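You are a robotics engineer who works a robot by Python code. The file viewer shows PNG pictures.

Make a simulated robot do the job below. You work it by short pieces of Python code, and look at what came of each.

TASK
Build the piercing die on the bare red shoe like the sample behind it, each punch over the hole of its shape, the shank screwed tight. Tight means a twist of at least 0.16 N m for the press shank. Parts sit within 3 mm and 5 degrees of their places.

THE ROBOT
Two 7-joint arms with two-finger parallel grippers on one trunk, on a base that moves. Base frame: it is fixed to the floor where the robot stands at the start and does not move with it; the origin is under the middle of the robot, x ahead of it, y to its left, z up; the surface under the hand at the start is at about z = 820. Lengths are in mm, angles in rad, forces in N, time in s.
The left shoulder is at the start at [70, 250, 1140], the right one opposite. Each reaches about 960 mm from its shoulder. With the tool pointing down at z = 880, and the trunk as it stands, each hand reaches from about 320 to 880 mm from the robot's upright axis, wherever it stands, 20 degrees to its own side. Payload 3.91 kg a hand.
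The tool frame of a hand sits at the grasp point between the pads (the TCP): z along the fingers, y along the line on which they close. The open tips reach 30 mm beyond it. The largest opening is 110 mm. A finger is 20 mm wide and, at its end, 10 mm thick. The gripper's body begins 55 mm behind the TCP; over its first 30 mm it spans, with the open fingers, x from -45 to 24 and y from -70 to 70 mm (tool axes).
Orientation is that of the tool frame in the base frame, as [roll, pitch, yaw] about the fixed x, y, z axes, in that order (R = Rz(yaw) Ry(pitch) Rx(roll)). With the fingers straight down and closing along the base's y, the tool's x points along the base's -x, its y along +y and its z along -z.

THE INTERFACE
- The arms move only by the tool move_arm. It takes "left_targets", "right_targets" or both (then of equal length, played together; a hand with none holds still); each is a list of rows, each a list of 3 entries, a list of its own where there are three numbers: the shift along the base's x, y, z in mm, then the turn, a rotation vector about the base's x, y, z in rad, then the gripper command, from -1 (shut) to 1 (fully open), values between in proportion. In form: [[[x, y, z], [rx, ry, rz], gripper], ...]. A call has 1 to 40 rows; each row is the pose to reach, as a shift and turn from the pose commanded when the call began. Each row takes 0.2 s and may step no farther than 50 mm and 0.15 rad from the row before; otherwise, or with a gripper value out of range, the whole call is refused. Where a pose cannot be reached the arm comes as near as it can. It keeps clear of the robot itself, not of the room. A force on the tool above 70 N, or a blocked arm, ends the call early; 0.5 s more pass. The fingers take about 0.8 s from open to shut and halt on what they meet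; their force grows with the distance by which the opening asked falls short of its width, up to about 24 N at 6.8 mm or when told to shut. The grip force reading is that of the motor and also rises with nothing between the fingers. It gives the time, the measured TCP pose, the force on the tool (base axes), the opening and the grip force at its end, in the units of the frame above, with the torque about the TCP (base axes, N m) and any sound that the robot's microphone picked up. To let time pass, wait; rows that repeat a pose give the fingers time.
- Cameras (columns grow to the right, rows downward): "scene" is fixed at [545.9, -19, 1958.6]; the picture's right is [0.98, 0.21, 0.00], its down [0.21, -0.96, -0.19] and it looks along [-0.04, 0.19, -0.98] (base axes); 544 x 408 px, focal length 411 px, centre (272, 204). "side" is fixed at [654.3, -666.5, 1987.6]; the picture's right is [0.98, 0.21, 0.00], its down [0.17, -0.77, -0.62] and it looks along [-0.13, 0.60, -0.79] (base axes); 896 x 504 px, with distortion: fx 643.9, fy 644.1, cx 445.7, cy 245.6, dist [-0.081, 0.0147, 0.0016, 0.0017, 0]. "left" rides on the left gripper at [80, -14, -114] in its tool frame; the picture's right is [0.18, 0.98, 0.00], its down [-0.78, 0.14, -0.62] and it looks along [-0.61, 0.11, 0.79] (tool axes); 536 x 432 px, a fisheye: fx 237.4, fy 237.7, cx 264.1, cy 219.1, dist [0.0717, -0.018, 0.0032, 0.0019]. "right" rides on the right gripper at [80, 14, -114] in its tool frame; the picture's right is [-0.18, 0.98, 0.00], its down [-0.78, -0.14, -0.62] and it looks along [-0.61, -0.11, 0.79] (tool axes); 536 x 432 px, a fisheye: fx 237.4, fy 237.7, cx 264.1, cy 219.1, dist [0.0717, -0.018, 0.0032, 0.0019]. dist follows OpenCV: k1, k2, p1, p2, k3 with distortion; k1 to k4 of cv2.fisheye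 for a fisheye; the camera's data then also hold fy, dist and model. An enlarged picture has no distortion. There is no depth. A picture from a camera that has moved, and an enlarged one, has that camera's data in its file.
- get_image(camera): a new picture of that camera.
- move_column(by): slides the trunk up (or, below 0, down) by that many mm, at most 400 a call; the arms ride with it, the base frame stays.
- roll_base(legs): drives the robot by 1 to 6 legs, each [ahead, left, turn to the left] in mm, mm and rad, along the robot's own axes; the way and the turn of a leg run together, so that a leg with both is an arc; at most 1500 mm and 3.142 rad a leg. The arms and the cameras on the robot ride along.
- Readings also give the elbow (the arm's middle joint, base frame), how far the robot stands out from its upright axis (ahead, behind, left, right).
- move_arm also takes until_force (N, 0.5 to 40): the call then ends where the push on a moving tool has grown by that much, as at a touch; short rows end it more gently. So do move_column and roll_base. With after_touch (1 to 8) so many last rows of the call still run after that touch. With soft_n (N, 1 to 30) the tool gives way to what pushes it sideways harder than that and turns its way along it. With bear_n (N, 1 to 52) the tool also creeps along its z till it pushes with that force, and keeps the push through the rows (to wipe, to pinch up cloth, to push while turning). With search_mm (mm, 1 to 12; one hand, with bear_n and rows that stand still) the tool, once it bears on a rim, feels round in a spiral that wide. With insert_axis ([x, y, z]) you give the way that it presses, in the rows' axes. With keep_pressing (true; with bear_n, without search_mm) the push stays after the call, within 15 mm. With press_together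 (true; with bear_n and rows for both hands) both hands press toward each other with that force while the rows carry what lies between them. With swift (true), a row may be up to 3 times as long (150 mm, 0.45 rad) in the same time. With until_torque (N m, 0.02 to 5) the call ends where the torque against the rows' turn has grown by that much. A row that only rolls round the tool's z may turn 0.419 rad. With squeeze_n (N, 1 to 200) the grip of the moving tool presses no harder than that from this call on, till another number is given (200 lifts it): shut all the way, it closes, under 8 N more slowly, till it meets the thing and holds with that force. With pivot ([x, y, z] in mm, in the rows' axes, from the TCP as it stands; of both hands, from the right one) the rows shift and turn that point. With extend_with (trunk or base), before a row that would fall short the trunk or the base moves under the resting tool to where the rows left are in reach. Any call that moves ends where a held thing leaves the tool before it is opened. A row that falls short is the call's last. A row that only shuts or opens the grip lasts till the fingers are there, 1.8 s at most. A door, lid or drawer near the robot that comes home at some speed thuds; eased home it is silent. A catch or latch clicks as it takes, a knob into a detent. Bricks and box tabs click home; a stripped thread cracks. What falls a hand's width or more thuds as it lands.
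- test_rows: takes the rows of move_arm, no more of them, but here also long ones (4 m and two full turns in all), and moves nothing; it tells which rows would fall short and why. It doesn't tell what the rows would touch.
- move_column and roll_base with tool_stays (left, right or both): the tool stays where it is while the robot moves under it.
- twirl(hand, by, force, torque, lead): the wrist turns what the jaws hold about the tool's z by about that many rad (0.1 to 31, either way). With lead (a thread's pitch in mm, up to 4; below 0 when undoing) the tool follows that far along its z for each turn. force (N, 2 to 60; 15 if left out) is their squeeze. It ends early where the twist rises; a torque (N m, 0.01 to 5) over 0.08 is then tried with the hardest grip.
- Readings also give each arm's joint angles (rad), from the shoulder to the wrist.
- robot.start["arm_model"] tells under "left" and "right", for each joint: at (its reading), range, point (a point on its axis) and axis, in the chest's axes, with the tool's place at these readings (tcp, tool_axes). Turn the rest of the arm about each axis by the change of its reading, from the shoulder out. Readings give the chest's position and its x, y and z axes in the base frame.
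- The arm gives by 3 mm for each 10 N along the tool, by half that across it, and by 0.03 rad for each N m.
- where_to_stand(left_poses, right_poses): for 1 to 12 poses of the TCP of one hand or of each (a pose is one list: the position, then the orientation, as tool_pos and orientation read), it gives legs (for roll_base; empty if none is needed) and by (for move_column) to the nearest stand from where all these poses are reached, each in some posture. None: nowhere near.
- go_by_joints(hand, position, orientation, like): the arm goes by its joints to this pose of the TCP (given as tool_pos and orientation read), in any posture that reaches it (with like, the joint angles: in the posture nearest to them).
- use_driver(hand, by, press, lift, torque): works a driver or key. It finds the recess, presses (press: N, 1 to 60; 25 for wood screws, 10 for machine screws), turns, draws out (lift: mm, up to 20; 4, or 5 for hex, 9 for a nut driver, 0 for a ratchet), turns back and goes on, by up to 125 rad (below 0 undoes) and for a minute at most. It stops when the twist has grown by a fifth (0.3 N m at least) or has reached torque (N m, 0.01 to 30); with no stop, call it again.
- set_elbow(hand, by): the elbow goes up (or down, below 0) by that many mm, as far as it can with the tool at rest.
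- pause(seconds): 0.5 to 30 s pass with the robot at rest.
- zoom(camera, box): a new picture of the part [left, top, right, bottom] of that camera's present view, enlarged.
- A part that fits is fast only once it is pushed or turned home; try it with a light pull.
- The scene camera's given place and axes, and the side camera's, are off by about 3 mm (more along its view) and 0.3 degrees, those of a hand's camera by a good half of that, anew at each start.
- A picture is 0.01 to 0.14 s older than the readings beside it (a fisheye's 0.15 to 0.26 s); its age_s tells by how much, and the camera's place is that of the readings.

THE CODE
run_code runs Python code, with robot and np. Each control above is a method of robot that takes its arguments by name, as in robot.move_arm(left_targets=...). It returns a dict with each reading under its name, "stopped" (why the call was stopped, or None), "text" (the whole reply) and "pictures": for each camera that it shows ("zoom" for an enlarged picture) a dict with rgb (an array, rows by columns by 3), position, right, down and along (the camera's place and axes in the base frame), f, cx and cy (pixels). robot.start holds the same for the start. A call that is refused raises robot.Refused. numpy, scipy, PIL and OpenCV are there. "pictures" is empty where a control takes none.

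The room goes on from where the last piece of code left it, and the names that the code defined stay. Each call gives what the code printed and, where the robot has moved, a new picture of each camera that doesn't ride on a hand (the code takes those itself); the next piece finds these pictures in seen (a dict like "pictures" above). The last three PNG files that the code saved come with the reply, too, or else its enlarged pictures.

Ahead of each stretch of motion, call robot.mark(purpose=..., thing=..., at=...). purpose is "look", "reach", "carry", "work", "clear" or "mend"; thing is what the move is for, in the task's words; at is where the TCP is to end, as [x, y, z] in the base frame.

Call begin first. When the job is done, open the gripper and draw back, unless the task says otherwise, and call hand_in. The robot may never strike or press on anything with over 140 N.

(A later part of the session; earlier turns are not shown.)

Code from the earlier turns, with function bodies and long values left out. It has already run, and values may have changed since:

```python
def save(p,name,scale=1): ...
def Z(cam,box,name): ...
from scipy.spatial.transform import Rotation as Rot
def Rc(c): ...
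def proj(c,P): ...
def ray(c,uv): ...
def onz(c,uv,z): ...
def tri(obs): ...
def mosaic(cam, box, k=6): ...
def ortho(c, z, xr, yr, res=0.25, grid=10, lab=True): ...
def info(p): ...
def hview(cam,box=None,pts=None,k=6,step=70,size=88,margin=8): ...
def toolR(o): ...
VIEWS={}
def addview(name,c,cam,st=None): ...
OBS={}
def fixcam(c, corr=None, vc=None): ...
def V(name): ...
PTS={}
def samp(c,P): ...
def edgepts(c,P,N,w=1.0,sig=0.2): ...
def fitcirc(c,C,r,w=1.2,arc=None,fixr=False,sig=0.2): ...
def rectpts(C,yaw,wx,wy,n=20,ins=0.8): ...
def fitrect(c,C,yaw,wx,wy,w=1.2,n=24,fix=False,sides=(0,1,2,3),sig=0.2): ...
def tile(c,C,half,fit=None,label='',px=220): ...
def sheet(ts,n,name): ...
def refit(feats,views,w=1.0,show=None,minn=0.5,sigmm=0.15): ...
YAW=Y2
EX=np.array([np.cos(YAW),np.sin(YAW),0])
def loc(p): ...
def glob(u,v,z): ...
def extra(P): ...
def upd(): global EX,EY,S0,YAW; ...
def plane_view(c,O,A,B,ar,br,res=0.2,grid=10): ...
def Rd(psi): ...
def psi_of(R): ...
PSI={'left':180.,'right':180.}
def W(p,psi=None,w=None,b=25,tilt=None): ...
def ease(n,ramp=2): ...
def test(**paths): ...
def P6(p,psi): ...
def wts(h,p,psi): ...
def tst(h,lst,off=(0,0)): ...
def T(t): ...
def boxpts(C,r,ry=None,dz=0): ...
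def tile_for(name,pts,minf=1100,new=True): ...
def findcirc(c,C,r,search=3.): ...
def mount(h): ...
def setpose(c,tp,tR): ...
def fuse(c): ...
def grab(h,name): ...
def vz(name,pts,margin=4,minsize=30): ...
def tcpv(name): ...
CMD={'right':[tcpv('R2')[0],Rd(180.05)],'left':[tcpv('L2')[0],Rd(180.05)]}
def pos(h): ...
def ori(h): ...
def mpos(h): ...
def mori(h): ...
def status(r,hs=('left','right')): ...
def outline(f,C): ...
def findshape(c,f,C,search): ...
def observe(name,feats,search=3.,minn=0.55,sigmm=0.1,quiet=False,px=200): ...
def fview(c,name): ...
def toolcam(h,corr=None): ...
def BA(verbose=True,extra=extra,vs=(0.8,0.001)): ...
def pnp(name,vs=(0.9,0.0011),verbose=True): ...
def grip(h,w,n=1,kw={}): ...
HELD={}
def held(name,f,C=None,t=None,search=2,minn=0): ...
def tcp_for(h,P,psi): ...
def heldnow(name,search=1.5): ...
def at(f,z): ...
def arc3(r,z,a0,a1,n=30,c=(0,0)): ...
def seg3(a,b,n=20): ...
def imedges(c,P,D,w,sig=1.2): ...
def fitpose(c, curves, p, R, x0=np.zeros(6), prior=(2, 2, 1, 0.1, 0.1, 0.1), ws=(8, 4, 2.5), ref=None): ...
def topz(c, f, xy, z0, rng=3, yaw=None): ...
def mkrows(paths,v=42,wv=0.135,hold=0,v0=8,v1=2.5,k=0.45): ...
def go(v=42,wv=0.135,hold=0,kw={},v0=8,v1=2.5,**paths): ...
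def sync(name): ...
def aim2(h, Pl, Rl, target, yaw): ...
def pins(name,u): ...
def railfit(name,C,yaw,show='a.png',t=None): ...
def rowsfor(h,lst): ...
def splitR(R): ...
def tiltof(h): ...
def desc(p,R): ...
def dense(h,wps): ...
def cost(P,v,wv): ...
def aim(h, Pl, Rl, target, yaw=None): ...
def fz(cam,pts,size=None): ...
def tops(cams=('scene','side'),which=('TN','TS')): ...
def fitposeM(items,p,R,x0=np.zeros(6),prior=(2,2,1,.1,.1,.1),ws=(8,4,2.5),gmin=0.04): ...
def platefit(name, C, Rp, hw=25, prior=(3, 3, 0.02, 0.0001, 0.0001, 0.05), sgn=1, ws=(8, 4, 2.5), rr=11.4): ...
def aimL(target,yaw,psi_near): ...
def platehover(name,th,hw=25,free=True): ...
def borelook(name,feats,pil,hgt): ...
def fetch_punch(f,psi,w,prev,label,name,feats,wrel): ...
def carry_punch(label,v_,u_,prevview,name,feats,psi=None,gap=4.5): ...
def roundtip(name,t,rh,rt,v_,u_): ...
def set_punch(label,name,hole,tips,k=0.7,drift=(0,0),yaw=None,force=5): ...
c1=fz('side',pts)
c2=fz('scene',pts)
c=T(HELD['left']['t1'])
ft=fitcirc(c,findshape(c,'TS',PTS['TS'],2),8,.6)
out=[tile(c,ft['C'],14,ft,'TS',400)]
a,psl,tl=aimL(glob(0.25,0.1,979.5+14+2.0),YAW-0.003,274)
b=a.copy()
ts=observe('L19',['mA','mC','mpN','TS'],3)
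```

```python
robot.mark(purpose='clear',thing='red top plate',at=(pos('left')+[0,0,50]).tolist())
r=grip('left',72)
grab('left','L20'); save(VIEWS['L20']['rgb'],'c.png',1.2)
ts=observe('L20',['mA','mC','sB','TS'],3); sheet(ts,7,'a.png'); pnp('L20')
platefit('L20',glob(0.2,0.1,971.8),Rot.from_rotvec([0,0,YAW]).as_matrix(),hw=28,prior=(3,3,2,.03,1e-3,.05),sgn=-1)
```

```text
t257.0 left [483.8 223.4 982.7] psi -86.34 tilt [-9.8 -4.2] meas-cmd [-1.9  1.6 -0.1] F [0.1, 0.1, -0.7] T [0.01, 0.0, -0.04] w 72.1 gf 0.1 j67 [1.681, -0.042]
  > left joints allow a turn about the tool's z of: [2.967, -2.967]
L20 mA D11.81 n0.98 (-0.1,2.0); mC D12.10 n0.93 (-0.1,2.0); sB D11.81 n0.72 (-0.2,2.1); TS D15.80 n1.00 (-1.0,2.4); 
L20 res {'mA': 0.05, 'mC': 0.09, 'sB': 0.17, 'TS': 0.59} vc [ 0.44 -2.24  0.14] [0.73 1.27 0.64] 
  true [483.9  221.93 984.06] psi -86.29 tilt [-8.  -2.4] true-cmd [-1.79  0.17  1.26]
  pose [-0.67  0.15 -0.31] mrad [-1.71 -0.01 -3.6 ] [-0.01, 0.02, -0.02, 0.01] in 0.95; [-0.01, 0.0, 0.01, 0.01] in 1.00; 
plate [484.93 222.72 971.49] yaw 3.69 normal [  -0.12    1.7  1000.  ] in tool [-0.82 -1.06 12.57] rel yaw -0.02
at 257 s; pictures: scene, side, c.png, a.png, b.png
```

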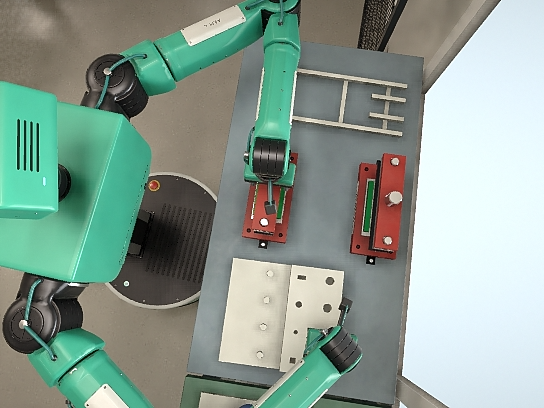

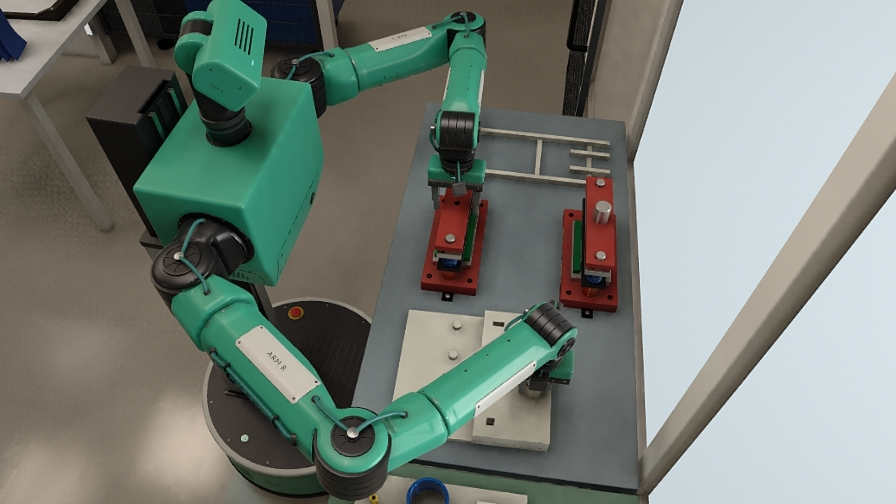

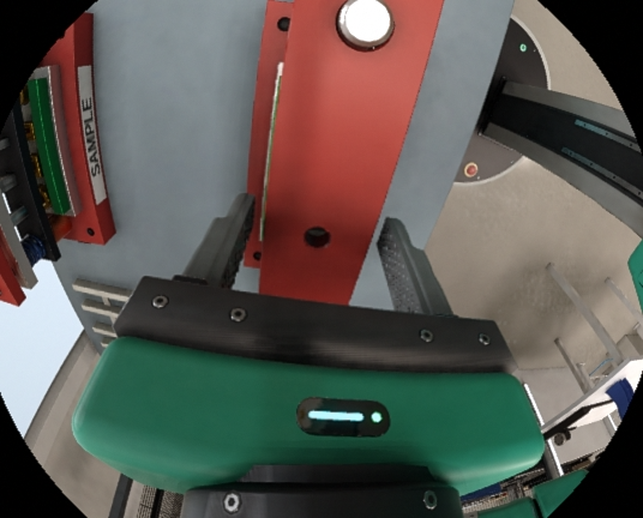

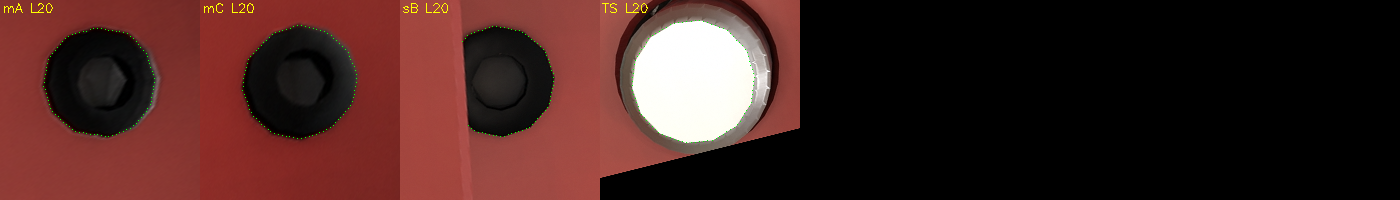

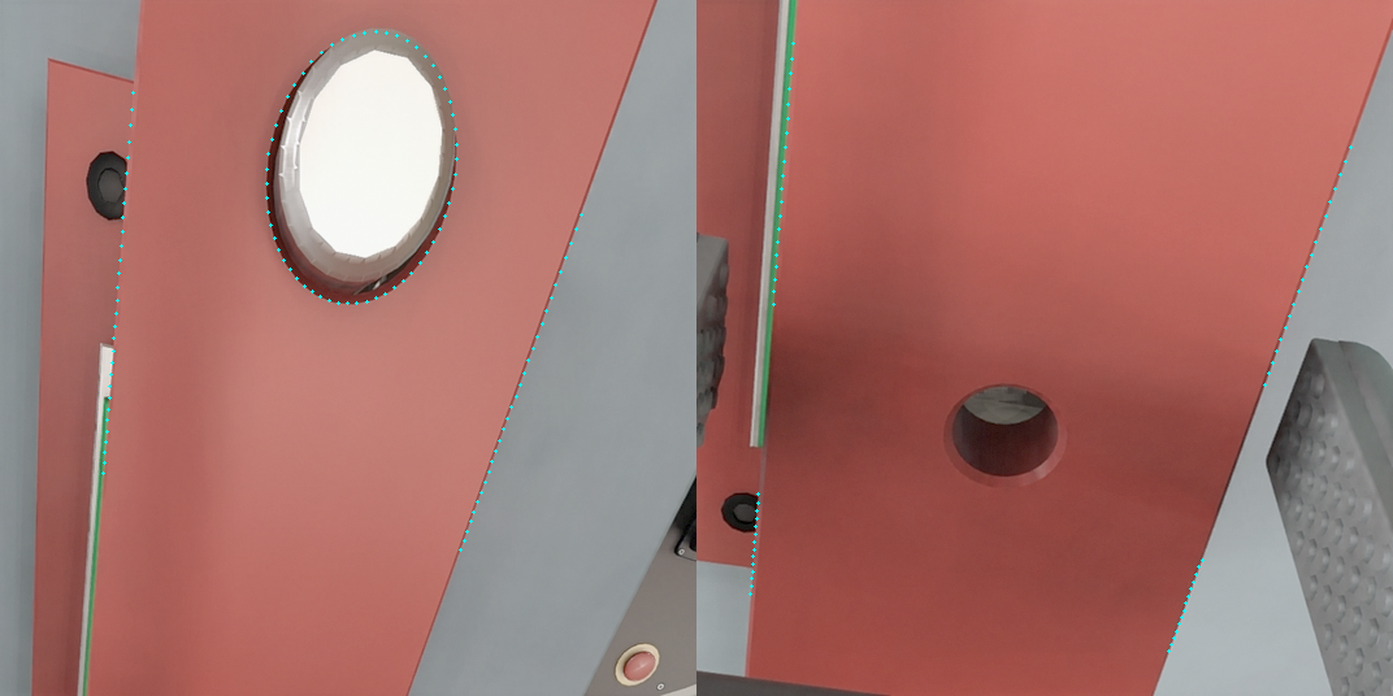

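```python
grab('right','R45'); ts=observe('R45',['pg1','pg2'],2.5); pnp('R45'); t=vz('R45',boxpts(at('shank',898.5),26,26,-38))
c=T(t); p,R=tcpv('R45')
ft=fitcirc(c,at('shank',898.9)+[0,-.3,0],14.0,.8); print('top',ft['C'],ft['r'],ft['n'],'in tool',R.T@(ft['C']-p))
fb=fitcirc(c,at('shank',860.3)+[0,-.3,0],16,.9,arc=(45,155),fixr=True); print('base',fb['C'],fb['r'],fb['n'],'in tool',R.T@(fb['C']-p))
sheet([tile(c,ft['C'],20,ft,'top',400),tile(c,fb['C'],20,fb,'base',400)],2,'a.png')
```

```text
R45 pg1 D14.88 n1.00 (0.2,0.3); pg2 D14.90 n0.94 (0.1,0.5); 
R45 res {'pg1': 0.05, 'pg2': 0.06} vc [ 0.16 -0.25  0.3 ] [0.04 0.07 0.13] 
  true [ 702.58 -117.21  895.12] psi 94.05 tilt [-7.4  4.7] true-cmd [-0.05 -1.    0.44]
top [ 702.24 -117.3   898.9 ] 14.178809975235 0.6 in tool [-0.09 -0.36 -3.77]
base [ 702.7  -116.75  860.3 ] 16 0.8571428571428571 in tool [ 0.7   0.34 34.82]
at 257 s; pictures: a.png
```

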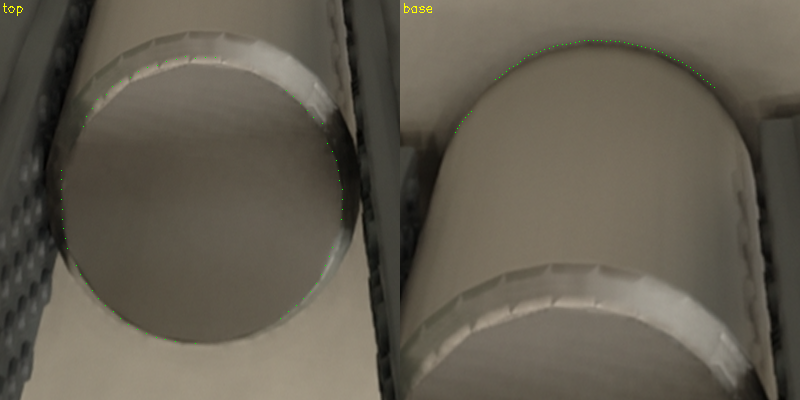

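```python
OBS.pop(('L20','TS')); pnp('L20')
platefit('L20',glob(0.,0.1,971.6),Rot.from_rotvec([0,0,YAW]).as_matrix(),hw=28,prior=(3,3,2,.03,1e-3,.05),sgn=-1)
p,R=tcpv('L20'); HC=p+R@HELD['left']['p']; RW=R@HELD['left']['R']; print(HC,loc(HC))
c=T(HELD['left']['t2']); f1=fitcirc(c,HC-[0,0,1.0],6.2,.6); f2=fitcirc(c,HC,7.2,.4); print(loc(f1['C']),f1['r'],f1['n'],loc(f2['C']),f2['r'],f2['n'])
sync('R45'); PSI['right']=psi_of(ori('right'))
p0=pos('right'); tgt=np.array([HC[0],HC[1],971.6+28+34.6]); PS1=234.
pr=[W(p0+[0,0,185],PSI['right']+15,0,90,(0,0)),W(tgt+[0,0,42],PS1-4,0,32),W(tgt,PS1,0)]
q0=pos('left'); pl=[W(q0+[0,0,75],PSI['left'],72,35,(0,0)),W([520,540,1075],PSI['left'],72)]
test(right=pr,left=pl)
rows,_=mkrows(dict(right=pr,left=pl))
for a_,b_ in zip(rows['right_targets'],rows['left_targets']): print(np.round(p0+a_[0]),round(np.degrees(a_[1][2])+94),np.round(q0+b_[0]))
```

```text
L20 res {'mA': 0.04, 'mC': 0.04, 'sB': 0.05} vc [ 0.16 -2.04  0.01] [-0.1   0.12  0.24] 
  true [483.62 222.14 983.94] psi -86.31 tilt [-8.8 -3.5] true-cmd [-2.07  0.37  1.14]
  pose [-0.71  0.36 -0.24] mrad [-2.45 -0.01 -4.15] [-0.03, 0.02, -0.03, -0.02] in 0.95; [-0.02, 0.0, 0.01, 0.02] in 1.00; 
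plate [484.68 222.91 971.36] yaw 3.66 normal [  -0.17    2.45 1000.  ] in tool [-0.82 -1.07 12.57] rel yaw -0.03
[484.68 222.91 971.36] [ -0.71   0.46 971.36]
[ -0.73   0.54 970.36] 6.243371147944612 0.8555555555555555 [ -0.76   0.57 971.36] 7.247057725797885 0.8
  OFF right [ 0.55 -0.8 ]
26 rows
every row is in reach
[ 703. -117.  906.] 95 [486. 222. 988.]
[ 703. -117.  928.] 97 [486. 222. 996.]
[ 703. -117.  967.] 100 [ 486.  222. 1008.]
[ 702. -116. 1008.] 103 [ 486.  222. 1026.]
[ 696. -106. 1045.] 110 [ 486.  229. 1048.]
[ 685.  -90. 1065.] 118 [ 489.  249. 1059.]
[ 673.  -71. 1075.] 125 [ 491.  272. 1061.]
[ 660.  -51. 1079.] 133 [ 494.  295. 1062.]
[ 646.  -29. 1079.] 140 [ 496.  319. 1063.]
[ 633.   -8. 1079.] 148 [ 499.  342. 1064.]
[ 619.   13. 1079.] 155 [ 501.  365. 1066.]
[ 606.   34. 1078.] 163 [ 504.  388. 1067.]
[ 592.   55. 1078.] 170 [ 506.  412. 1068.]
[ 578.   77. 1078.] 178 [ 509.  435. 1069.]
[ 565.   98. 1078.] 185 [ 511.  458. 1071.]
[ 551.  119. 1077.] 193 [ 513.  477. 1072.]
[ 538.  140. 1077.] 201 [ 515.  493. 1072.]
[ 524.  161. 1077.] 208 [ 516.  504. 1073.]
[ 510.  183. 1077.] 216 [ 517.  513. 1074.]
[ 497.  203. 1076.] 223 [ 518.  521. 1074.]
[ 489.  216. 1071.] 228 [ 519.  526. 1074.]
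[ 485.  222. 1061.] 231 [ 519.  530. 1074.]
[ 485.  223. 1049.] 232 [ 519.  534. 1075.]
[ 485.  223. 1042.] 233 [ 520.  536. 1075.]
[ 485.  223. 1037.] 234 [ 520.  538. 1075.]
[ 485.  223. 1034.] 234 [ 520.  540. 1075.]
at 257 s; pictures: scene, side, b.png
```

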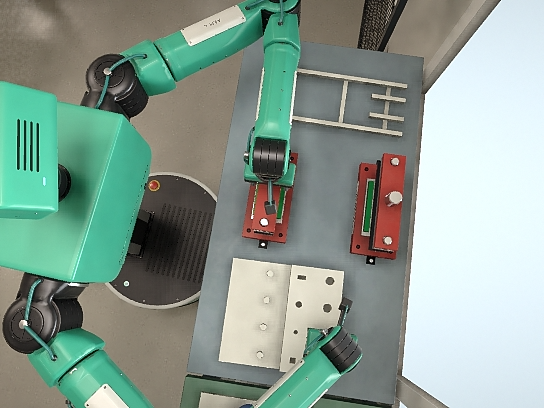

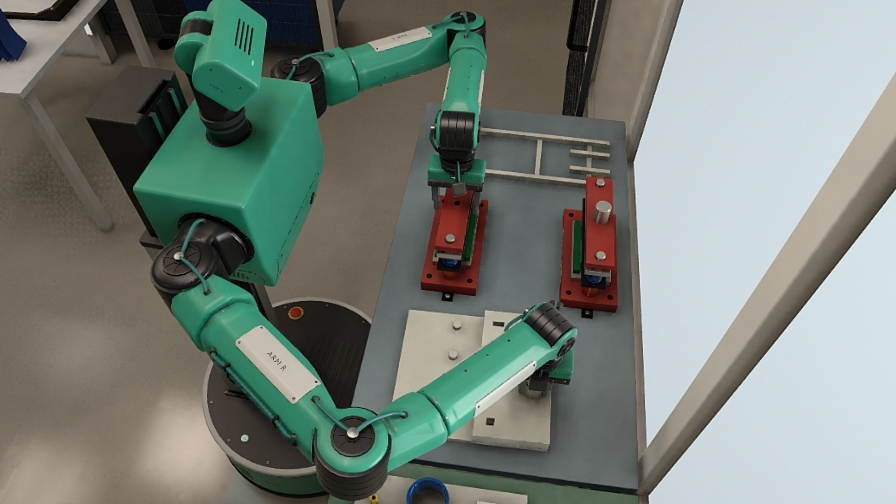

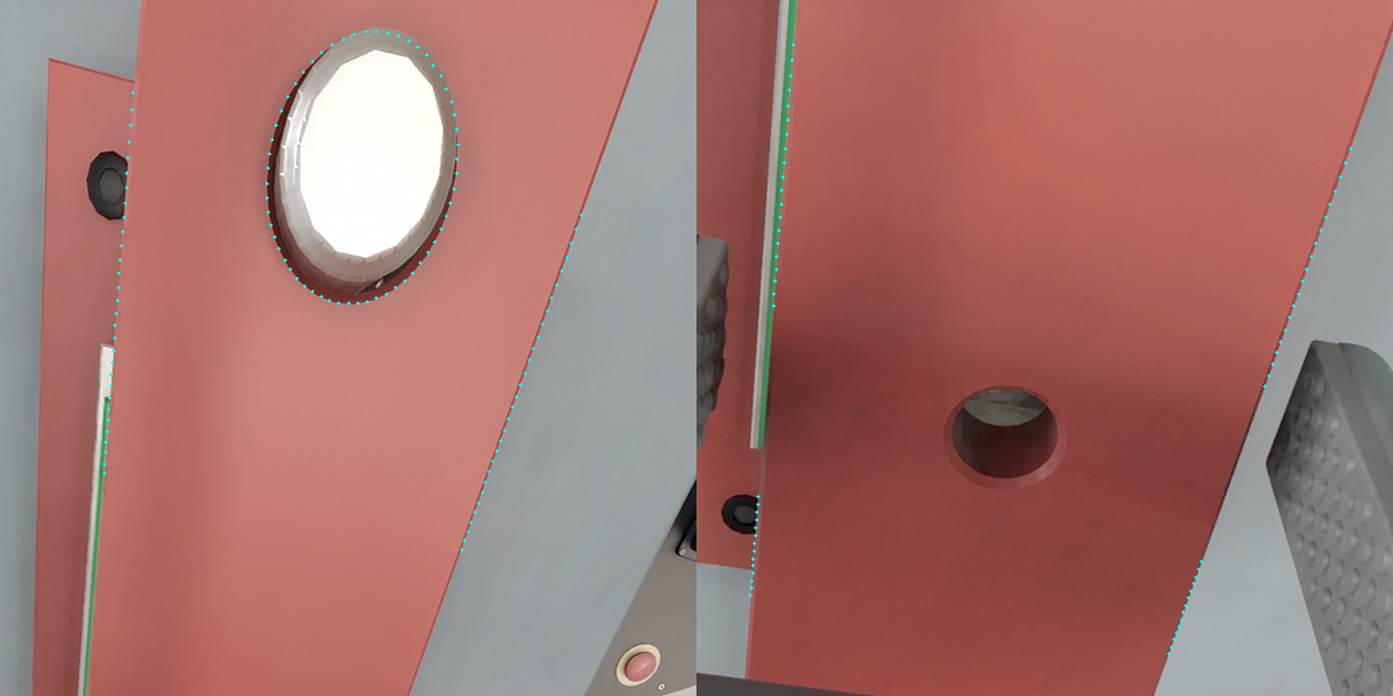

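```python
robot.mark(purpose='carry',thing='press shank',at=tgt.tolist())
r=go(right=pr,left=pl,v0=5,hold=2)
grab('right','R46'); save(VIEWS['R46']['rgb'],'c.png',1.4)
ts=observe('R46',['sA','sB','sC','sD','mA','mC','TS','mpS'],3); sheet(ts,8,'a.png'); pnp('R46')
t=vz('R46',boxpts(HC,30,30,70)); save(t,'b.png',1.5)
```

```text
t263.6 right [ 483.4  224.  1034.8] psi -126.34 tilt [-7.1  7.2] meas-cmd [-1.3  1.1  0.6] F [0.3, 0.6, -2.5] T [0.01, 0.01, 0.01] w 31.6 gf 23.6 j67 [1.646, -2.349]
t263.6 left [ 518.5  541.9 1074.6] psi -86.29 tilt [-2.6 -5.8] meas-cmd [-1.5  1.9 -0.4] F [0.1, 0.3, -0.7] T [0.03, -0.02, -0.01] w 72.1 gf 0.1 j67 [1.887, -0.937]
  > left joints allow a turn about the tool's z of: [1.92, -3.84]
  > right joints allow a turn about the tool's z of: [5.76, -0.524]
R46 sA D11.74 n1.00 (0.1,0.3); sB D15.01 n0.13 (1.1,0.4) REJ; sC D11.80 n0.99 (0.0,0.0); sD D11.42 n0.21 (-3.2,-3.6) REJ; mA D11.83 n0.97 (0.1,0.4); mC none; TS D16.37 n0.76 (-0.4,0.7); mpS D16.00 n0.78 (0.4,0.3); 
R46 res {'sA': 0.12, 'sC': 0.02, 'mA': 0.05, 'TS': 0.36, 'mpS': 0.12} vc [ 0.19 -0.39  0.33] [ 0.53  1.42 -0.13] 
  true [ 483.33  224.33 1034.97] psi -126.45 tilt [-5.6  8. ] true-cmd [-1.34  1.42  0.77]
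at 264 s; pictures: scene, side, c.png, a.png, b.png
```

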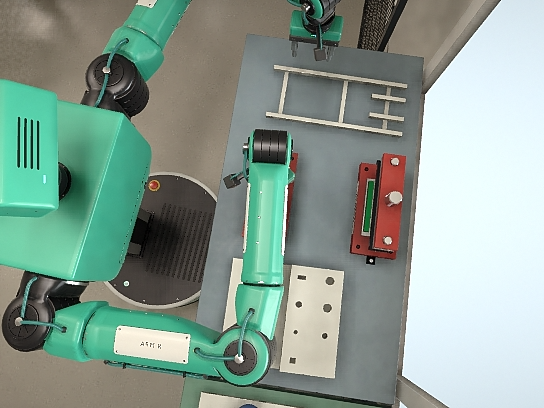

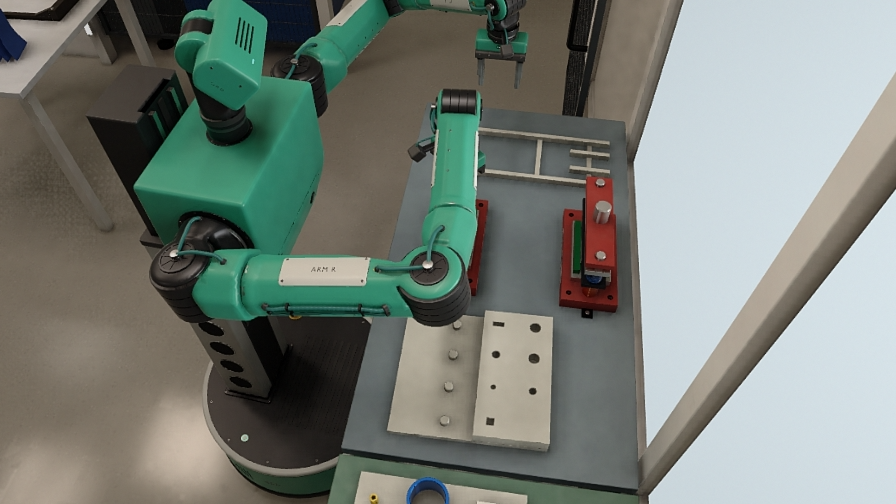

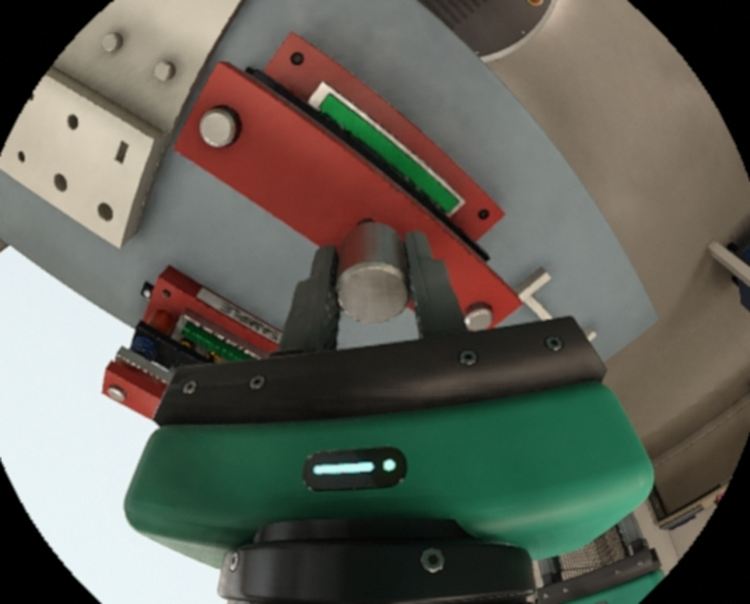

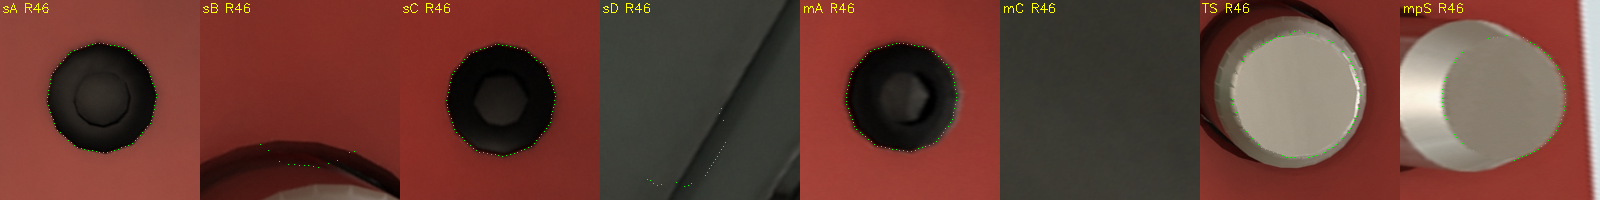

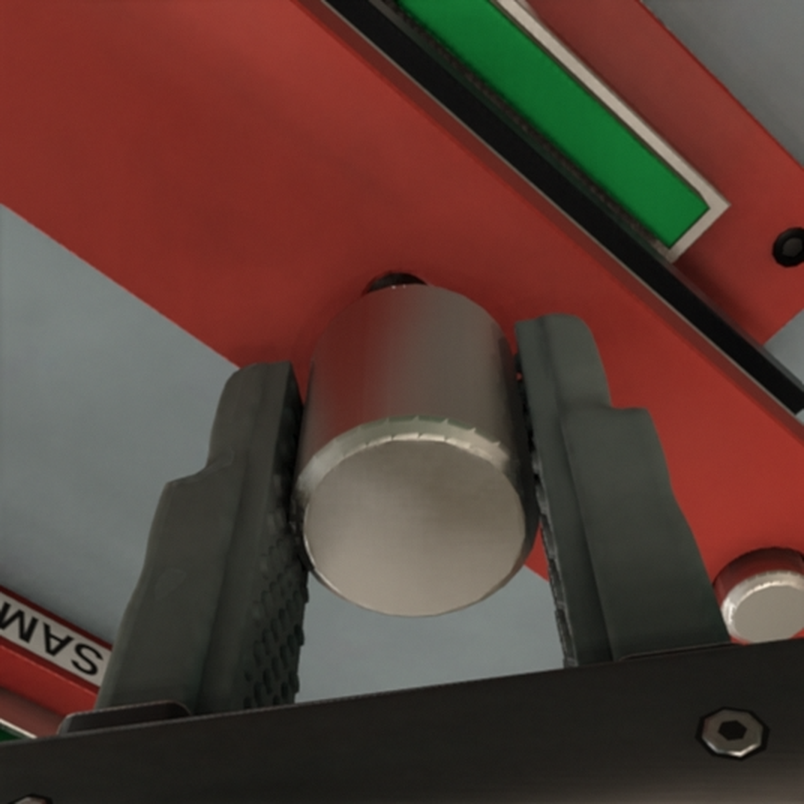

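```python
OBS.pop(('R46','TS')); pnp('R46')
p,R=tcpv('R46')
t=vz('R46',boxpts(HC,16,16,0)+boxpts(p+R@[0,0,34.6],17,17,0),margin=2); c=T(t); save(t,'b.png',1.5)
fh=fitcirc(c,HC-[0,0,1.0],6.2,.8,arc=(200,285),fixr=True); print('hole',loc(fh['C']),fh['n'],'map',loc(HC))
fb=fitcirc(c,p+R@[0,0,34.6],16,.9,arc=(185,300),fixr=True); print('base',loc(fb['C']),fb['n'],'in tool',R.T@(fb['C']-p))
t2=vz('R46',boxpts(p+R@[0,0,-3.8],18,18,0)); c2_=T(t2)
ft=fitcirc(c2_,p+R@[0,0,-3.8],14,.7); print('top',loc(ft['C']),ft['r'],ft['n'],'in tool',R.T@(ft['C']-p))
fo=fitcirc(c2_,p+R@[0,0,-1.8],16,.6,arc=(180,310),fixr=True); print('outer',loc(fo['C']),fo['r'],fo['n'],'in tool',R.T@(fo['C']-p))
ims=[tile(c,fh['C'],10,fh,'hole',350),tile(c,fb['C'],20,fb,'base',350),tile(c2_,ft['C'],20,ft,'top',350),tile(c2_,fo['C'],20,fo,'outer',350)]
t3=vz('R46',boxpts(HC+RW@[0,-100,0],14,14,0)); c3=T(t3); fs=fitcirc(c3,HC+RW@[0,-100,0],11.35,.6,arc=(-90,120)); print('S hole',loc(fs['C']),fs['r'],fs['n'],'map',loc(HC+RW@[0,-100,0])); ims.append(tile(c3,fs['C'],15,fs,'S hole',350))
sheet(ims,3,'a.png')
```

```text
R46 res {'sA': 0.05, 'sC': 0.09, 'mA': 0.06, 'mpS': 0.1} vc [ 0.02 -0.25  0.12] [ 0.17  0.63 -0.38] 
  true [ 483.16  224.48 1034.76] psi -126.47 tilt [-6.   7.2] true-cmd [-1.52  1.57  0.56]
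hole [ -0.69   0.45 970.36] 0.9857142857142858 map [ -0.71   0.46 971.36]
base [  -2.52    1.71 1000.16] 0.7285714285714285 in tool [ 0.26 -0.04 34.6 ]
top [  -1.69    2.2  1038.56] 13.96483816808328 0.7777777777777778 in tool [-0.3  -0.27 -3.8 ]
outer [  -1.47    2.21 1036.56] 16 0.5428571428571428 in tool [-0.47 -0.43 -1.81]
S hole [ -1.07 -99.52 971.6 ] 11.322162614690887 0.5 map [ -1.12 -99.54 971.6 ]
at 264 s; pictures: b.png, a.png
```

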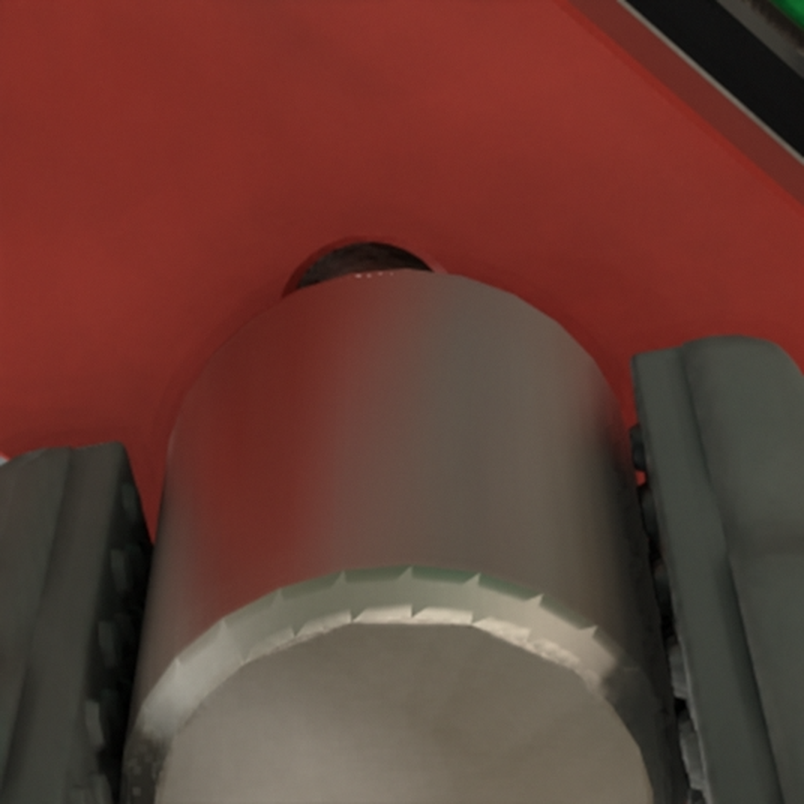

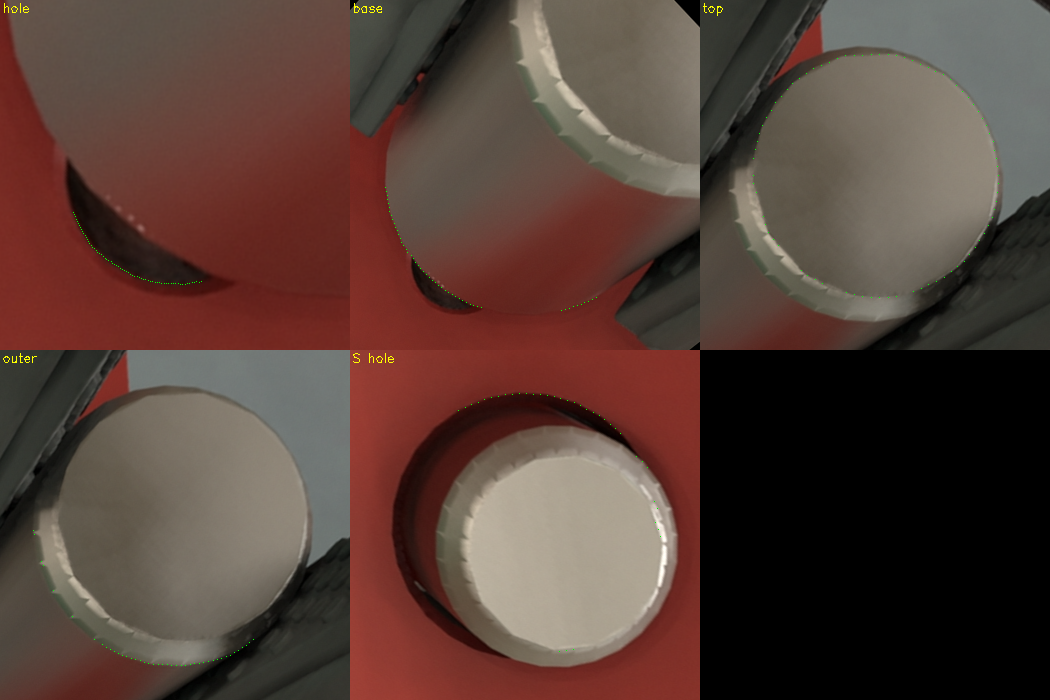

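```python
sync('R46'); PSI['right']=psi_of(ori('right'))%360
Pt=np.array([0.1,-0.1,46.]); Rv=Rd(PSI['right'])
a=np.array([HC[0],HC[1],0])-Rv@Pt; a[2]=971.4+34.6+19; b=a.copy(); b[2]=971.4+34.6+0.3
print(a-pos('right'))
robot.mark(purpose='carry',thing='press shank',at=[a[0],a[1],1016.])
r=go(right=[W(a,PSI['right'],0,2,(0,0)),W(b,PSI['right'],0,tilt=(0,0))],v=2.0,v0=1.5,v1=1.2,wv=.02,hold=1,kw=dict(until_force=3))
grab('right','R47'); save(VIEWS['R47']['rgb'],'c.png',1.4)
ts=observe('R47',['sA','sC','mA','mpS'],3); pnp('R47')
p,R=tcpv('R47'); print('TCP loc',loc(p),'stud at',loc(p+R@Pt),'gap',p[2]-34.6-971.4)
t=vz('R47',boxpts(HC,30,30,55)); save(t,'b.png',1.5)
```

```text
OFF right [-0.97  0.77]
[ 1.5  -1.43 -9.76]
t266.6 right [ 485.5  222.8 1014.9] psi -125.99 tilt [2.9 2.3] meas-cmd [ 0.8 -0.2  0. ] F [-1.7, 0.4, -2.7] T [0.01, -0.06, 0.04] w 31.7 gf 23.8 j67 [1.614, -2.358]
STOPPED: stopped in row 13 (right hand): the force on the tool changed by as much as was asked; the commanded pose now lies on the row's line, as far along as the tool got
  > right joints allow a turn about the tool's z of: [5.76, -0.524]
  > stopped in row 13 (right hand): the force on the tool changed by as much as was asked; the commanded pose now lies on the row's line, as far along as the tool got
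R47 sA D11.76 n1.00 (-0.5,-0.1); sC D11.86 n1.00 (-0.4,0.0); mA D11.84 n0.99 (-0.6,-0.2); mpS D15.97 n0.73 (-0.3,-0.4); 
R47 res {'sA': 0.02, 'sC': 0.02, 'mA': 0.09, 'mpS': 0.1} vc [ 0.43  0.17 -0.1 ] [-0.37 -0.12  0.56] 
  true [ 485.73  223.3  1014.39] psi -125.95 tilt [4.3 1.3] true-cmd [ 1.08  0.25 -0.51]
TCP loc [   0.37    0.78 1014.39] stud at [  0.34   0.84 968.39] gap 8.391014556918321
at 267 s; pictures: scene, side, c.png, b.png
```

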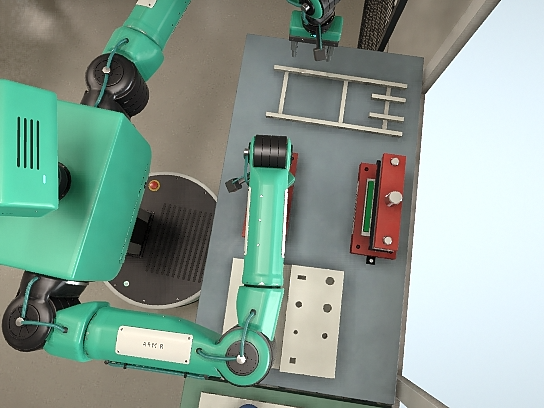

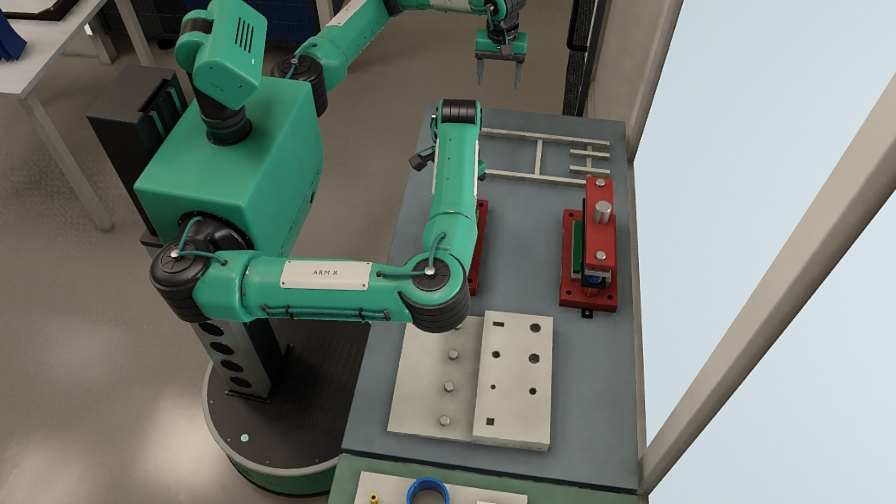

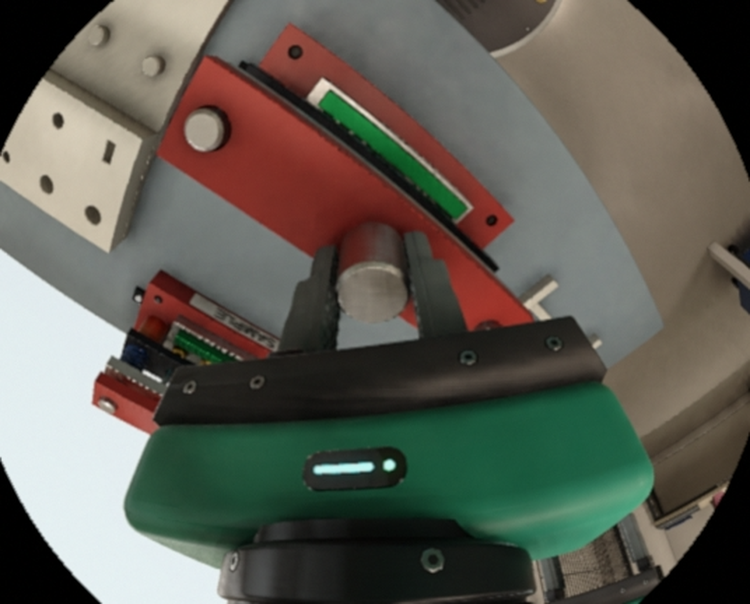

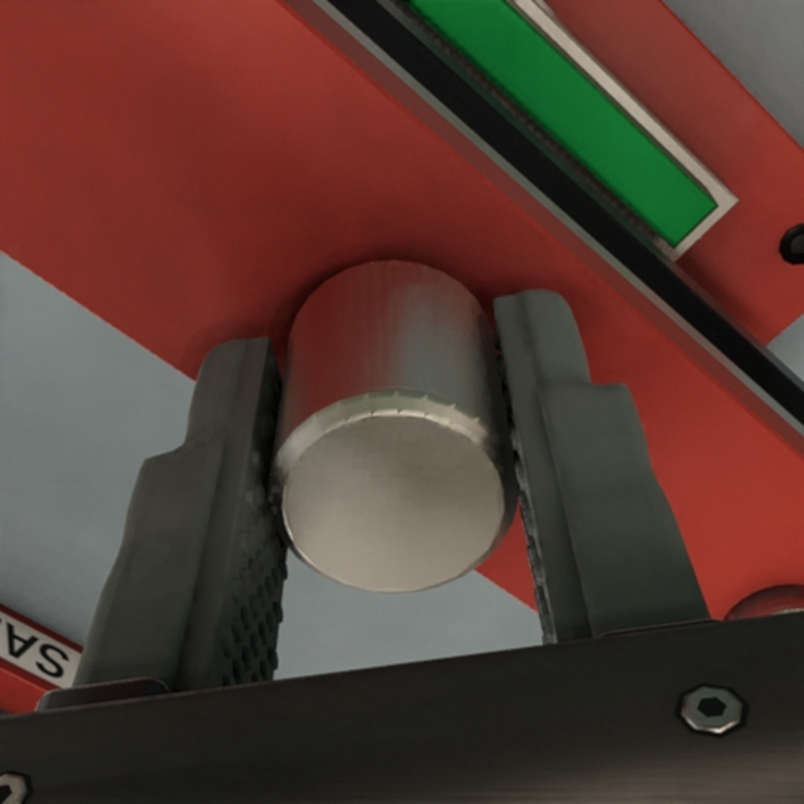

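```python
def shankfit(name,ztop=-3.8):
    p,R=tcpv(name); ps_=psi_of(R)+10
    t2=vz(name,boxpts(p+R@[0,0,ztop],18,18,0)); c2_=T(t2); ft=fitcirc(c2_,p+R@[0,0,ztop],14,.7)
    d=ft['C']-c2_['position']; C14=c2_['position']+d*13.97/ft['r']
    t=vz(name,boxpts(p+R@[0,0,ztop+38.4],18,18,0)); c=T(t); fb=fitcirc(c,p+R@[0,0,ztop+38.4],16,.9,arc=(ps_-55,ps_+55),fixr=True)
    print('top',loc(ft['C']),'r %.2f n %.2f'%(ft['r'],ft['n']),'in tool',R.T@(ft['C']-p),'by size',loc(C14))
    if fb: print('base',loc(fb['C']),'n %.2f'%fb['n'],'in tool',R.T@(fb['C']-p))
    return [tile(c2_,ft['C'],20,ft,'top',350),tile(c,p+R@[0,0,ztop+38.4],20,fb,'base',350)]
def shole(name,s=-1,arc=None):
    C=HC+RW@[0,100*s,0]; t3=vz(name,boxpts(C,14,14,8)); c3=T(t3); fs=fitcirc(c3,C,11.35,.7,arc=arc,fixr=True); ft=fitcirc(c3,findshape(c3,'TS',PTS['TS' if s<0 else 'TN'],2),8,.5)
    print('hole',loc(fs['C']),fs['n'],'map',loc(C),'pillar',loc(ft['C']),ft['r']); return [tile(c3,fs['C'],15,fs,'hole',350)]
ims=shankfit('R47')+shole('R47',arc=(60,260)); sheet(ims,3,'a.png')
```

```text
top [   0.74    0.77 1018.19] r 13.96 n 0.90 in tool [-0.24 -0.27 -3.8 ] by size [   0.79    0.82 1018.1 ]
base [  0.14   0.57 979.79] n 1.00 in tool [ 0.4  -0.08 34.6 ]
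hole [ -0.25 -99.51 971.6 ] 0.9714285714285714 map [ -1.12 -99.54 971.6 ] pillar [  0.03 -99.81 979.5 ] 8.1683791485489
at 267 s; pictures: a.png
```

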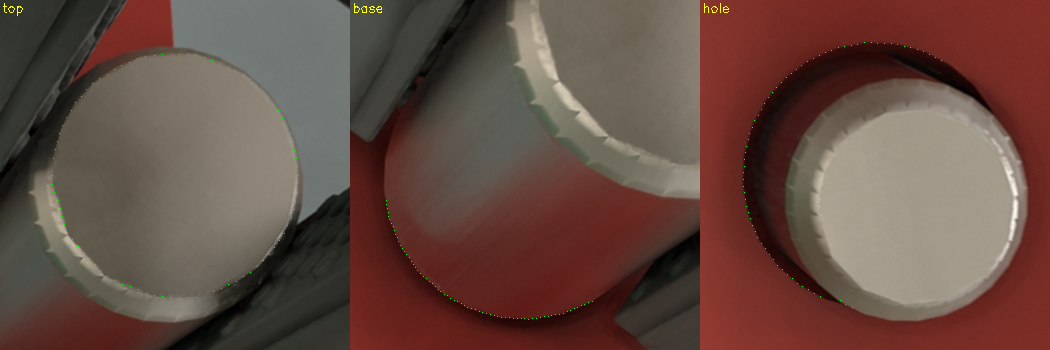

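```python
sync('R47'); PSI['right']=psi_of(ori('right'))%360
ax=np.array([0,0,-1.]); sh=(-0.3*EX).tolist()
angs=[0,0,0.1,0.3]+list(0.3+0.35*np.arange(1,13))+[4.75,4.9]
rows=[[sh,(ax*a_).tolist(),-1.] for a_ in angs]
robot.mark(purpose='work',thing='press shank',at=(pos('right')+[0,0,-2]).tolist())
r=robot.move_arm(right_targets=rows,bear_n=5,until_torque=0.2)
status(r,['right'])
def resync(name,feats):
    CMD['right']=[mpos('right').copy(),mori('right').copy()]
    grab('right',name); save(VIEWS[name]['rgb'],'c.png',1.4); ts=observe(name,feats,3); pnp(name); p,R=tcpv(name); CMD['right']=[p.copy(),R.copy()]; PSI['right']=psi_of(R); print('TCP loc',loc(p)); return ts
ts=resync('R48',['sA','sB','sC','sD','mA','mC','mpS','mpN']); sheet(ts,8,'b.png')
sheet(shankfit('R48'),3,'a.png')
```

```text
OFF right [0.11 1.02]
t270.8 right [ 486.4  222.7 1012.4] psi -47.21 tilt [4.8 3.6] meas-cmd [ 0.7 -0.6 -2. ] F [-0.9, 0.6, 0.9] T [0.05, -0.02, 0.01] w 31.6 gf 24.0 j67 [1.342, 2.485]
  > right joints allow a turn about the tool's z of: [0.873, -5.411]
R48 sA D11.64 n0.24 (-0.7,-2.4) REJ; sB D11.78 n1.00 (-1.3,-0.2); sC none; sD D11.84 n0.98 (0.9,-0.6); mA none; mC D12.00 n0.91 (0.6,-2.4); mpS none; mpN none; 
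R48 res {'sB': 0.15, 'sD': 0.13, 'mC': 0.11} vc [ 0.22 -0.12  0.61] [-0.1   0.17  8.73] 
  true [ 485.31  223.15 1012.86] psi -46.71 tilt [5.2 5.7] true-cmd [-1.09  0.45  0.46]
TCP loc [  -0.06    0.65 1012.86]
top [  -0.23    1.09 1016.66] r 14.12 n 0.79 in tool [-0.47 -0.15 -3.8 ] by size [   0.21    0.33 1017.83]
base [  0.08   0.53 978.26] n 1.00 in tool [ 0.45 -0.05 34.6 ]
at 271 s; pictures: scene, side, c.png, b.png, a.png
```

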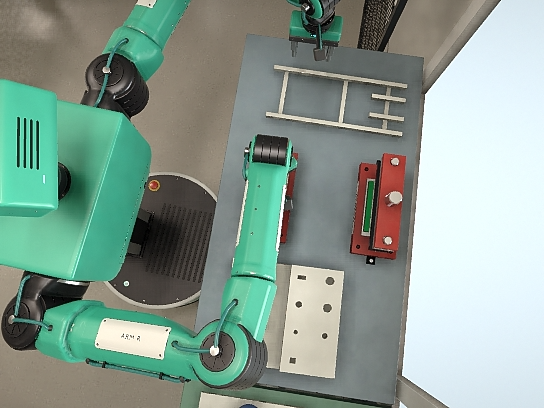

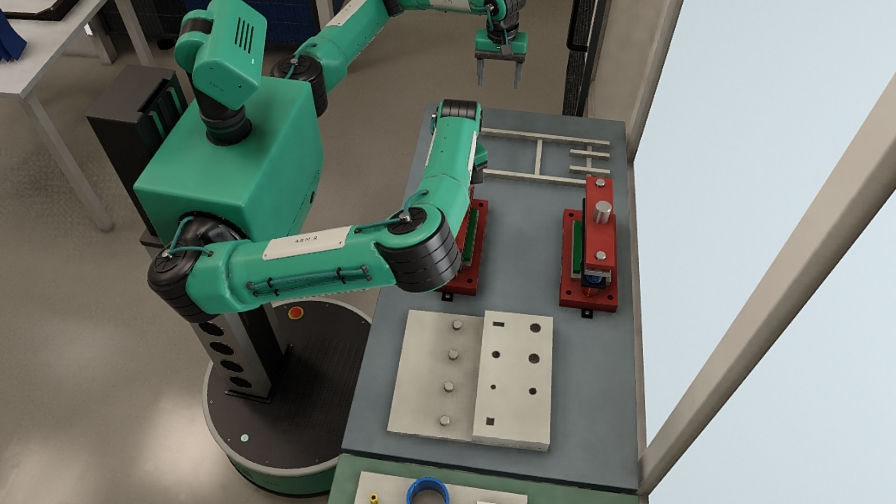

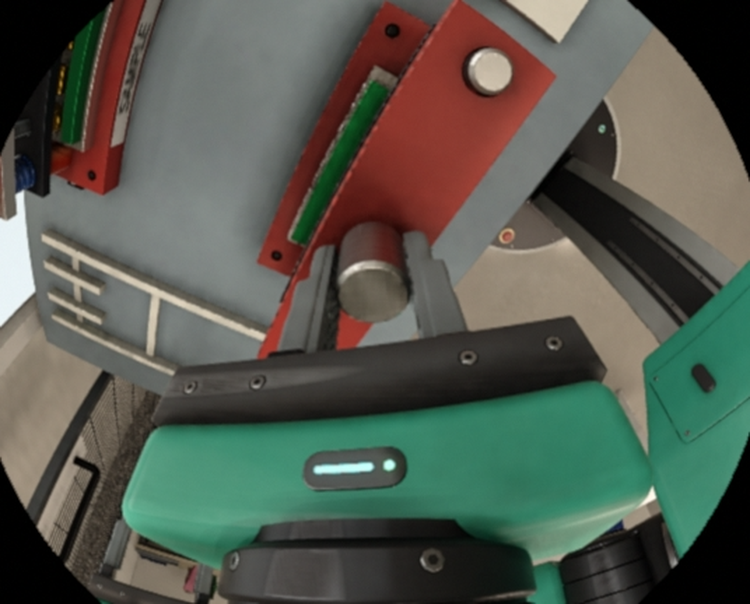

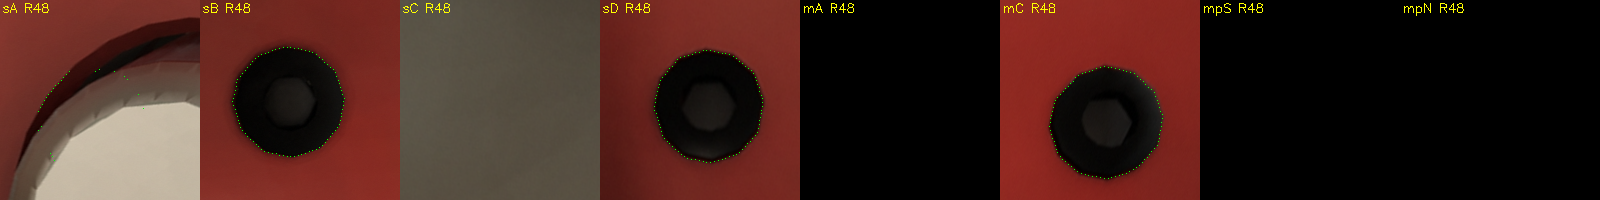

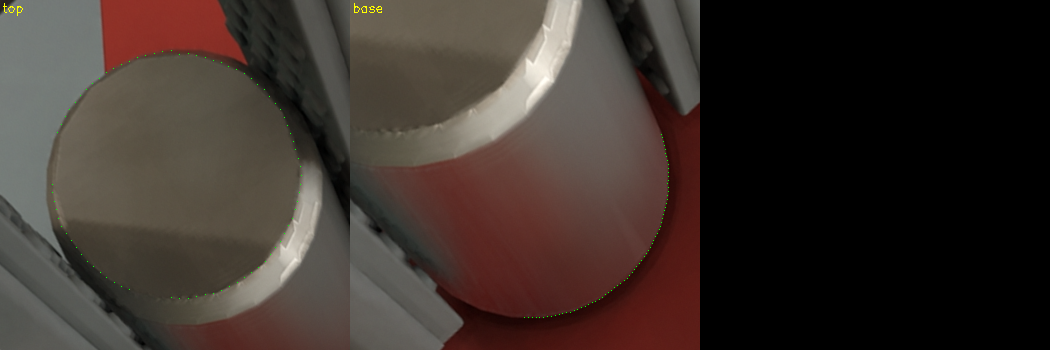

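```python
robot.mark(purpose='work',thing='press shank',at=[float(pos('right')[0]),float(pos('right')[1]),1007.])
r=robot.twirl(hand='right',by=26,force=15,torque=0.3,lead=1.8)
status(r,['right']); print({k:v for k,v in r.items() if k not in('pictures','text') and not k.startswith(('left','right','chest'))})
ts=resync('R49',['sA','sB','sC','sD','mA','mC','mpS','mpN']); sheet(ts,8,'b.png')
sheet(shankfit('R49',-4.2),3,'a.png')
```

```text
t335.4 right [ 485.5  222.5 1008.1] psi -75.97 tilt [7.4 3.5] meas-cmd [ 0.2 -0.6 -4.8] F [0.0, -0.2, 0.5] T [0.01, -0.01, -0.04] w 48.9 gf 0.0 j67 [1.414, 3.016]
  > fingers rolled: 19.373
  > strokes: 7
{'stopped': None, 't': 335.4, 'trunk travel left (down, up)': [-576.0, 364.0], 'robot x, y, heading': [54.4, 67.8, 0.0], 'stands out': [527.0, 290.0, 718.0, 309.0], 'fingers rolled': 19.373, 'strokes': 7}
R49 sA D17.31 n0.10 (-0.2,-0.1) REJ; sB D13.55 n0.22 (-1.4,-0.9) REJ; sC D11.11 n0.26 (-2.1,-1.5) REJ; sD D11.68 n0.24 (-2.9,-2.7) REJ; mA D11.96 n0.93 (-0.8,-0.9); mC D11.97 n0.93 (-0.7,-1.4); mpS none; mpN D15.95 n0.78 (-1.5,-1.7); 
R49 res {'mA': 0.05, 'mC': 0.09, 'mpN': 0.07} vc [0.3  0.79 0.51] [ 0.32 -0.08  0.37] 
  true [ 485.45  223.67 1008.4 ] psi -75.97 tilt [9.6 4. ] true-cmd [-0.05  1.17  0.3 ]
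TCP loc [   0.11    1.17 1008.4 ]
top [   0.01   -0.04 1012.6 ] r 14.09 n 0.56 in tool [ 1.12  0.32 -4.21] by size [   0.02   -0.71 1013.52]
base [ -0.02  -0.28 974.2 ] n 1.00 in tool [ 1.76  0.33 34.18]
at 335 s; pictures: scene, side, c.png, b.png, a.png
```

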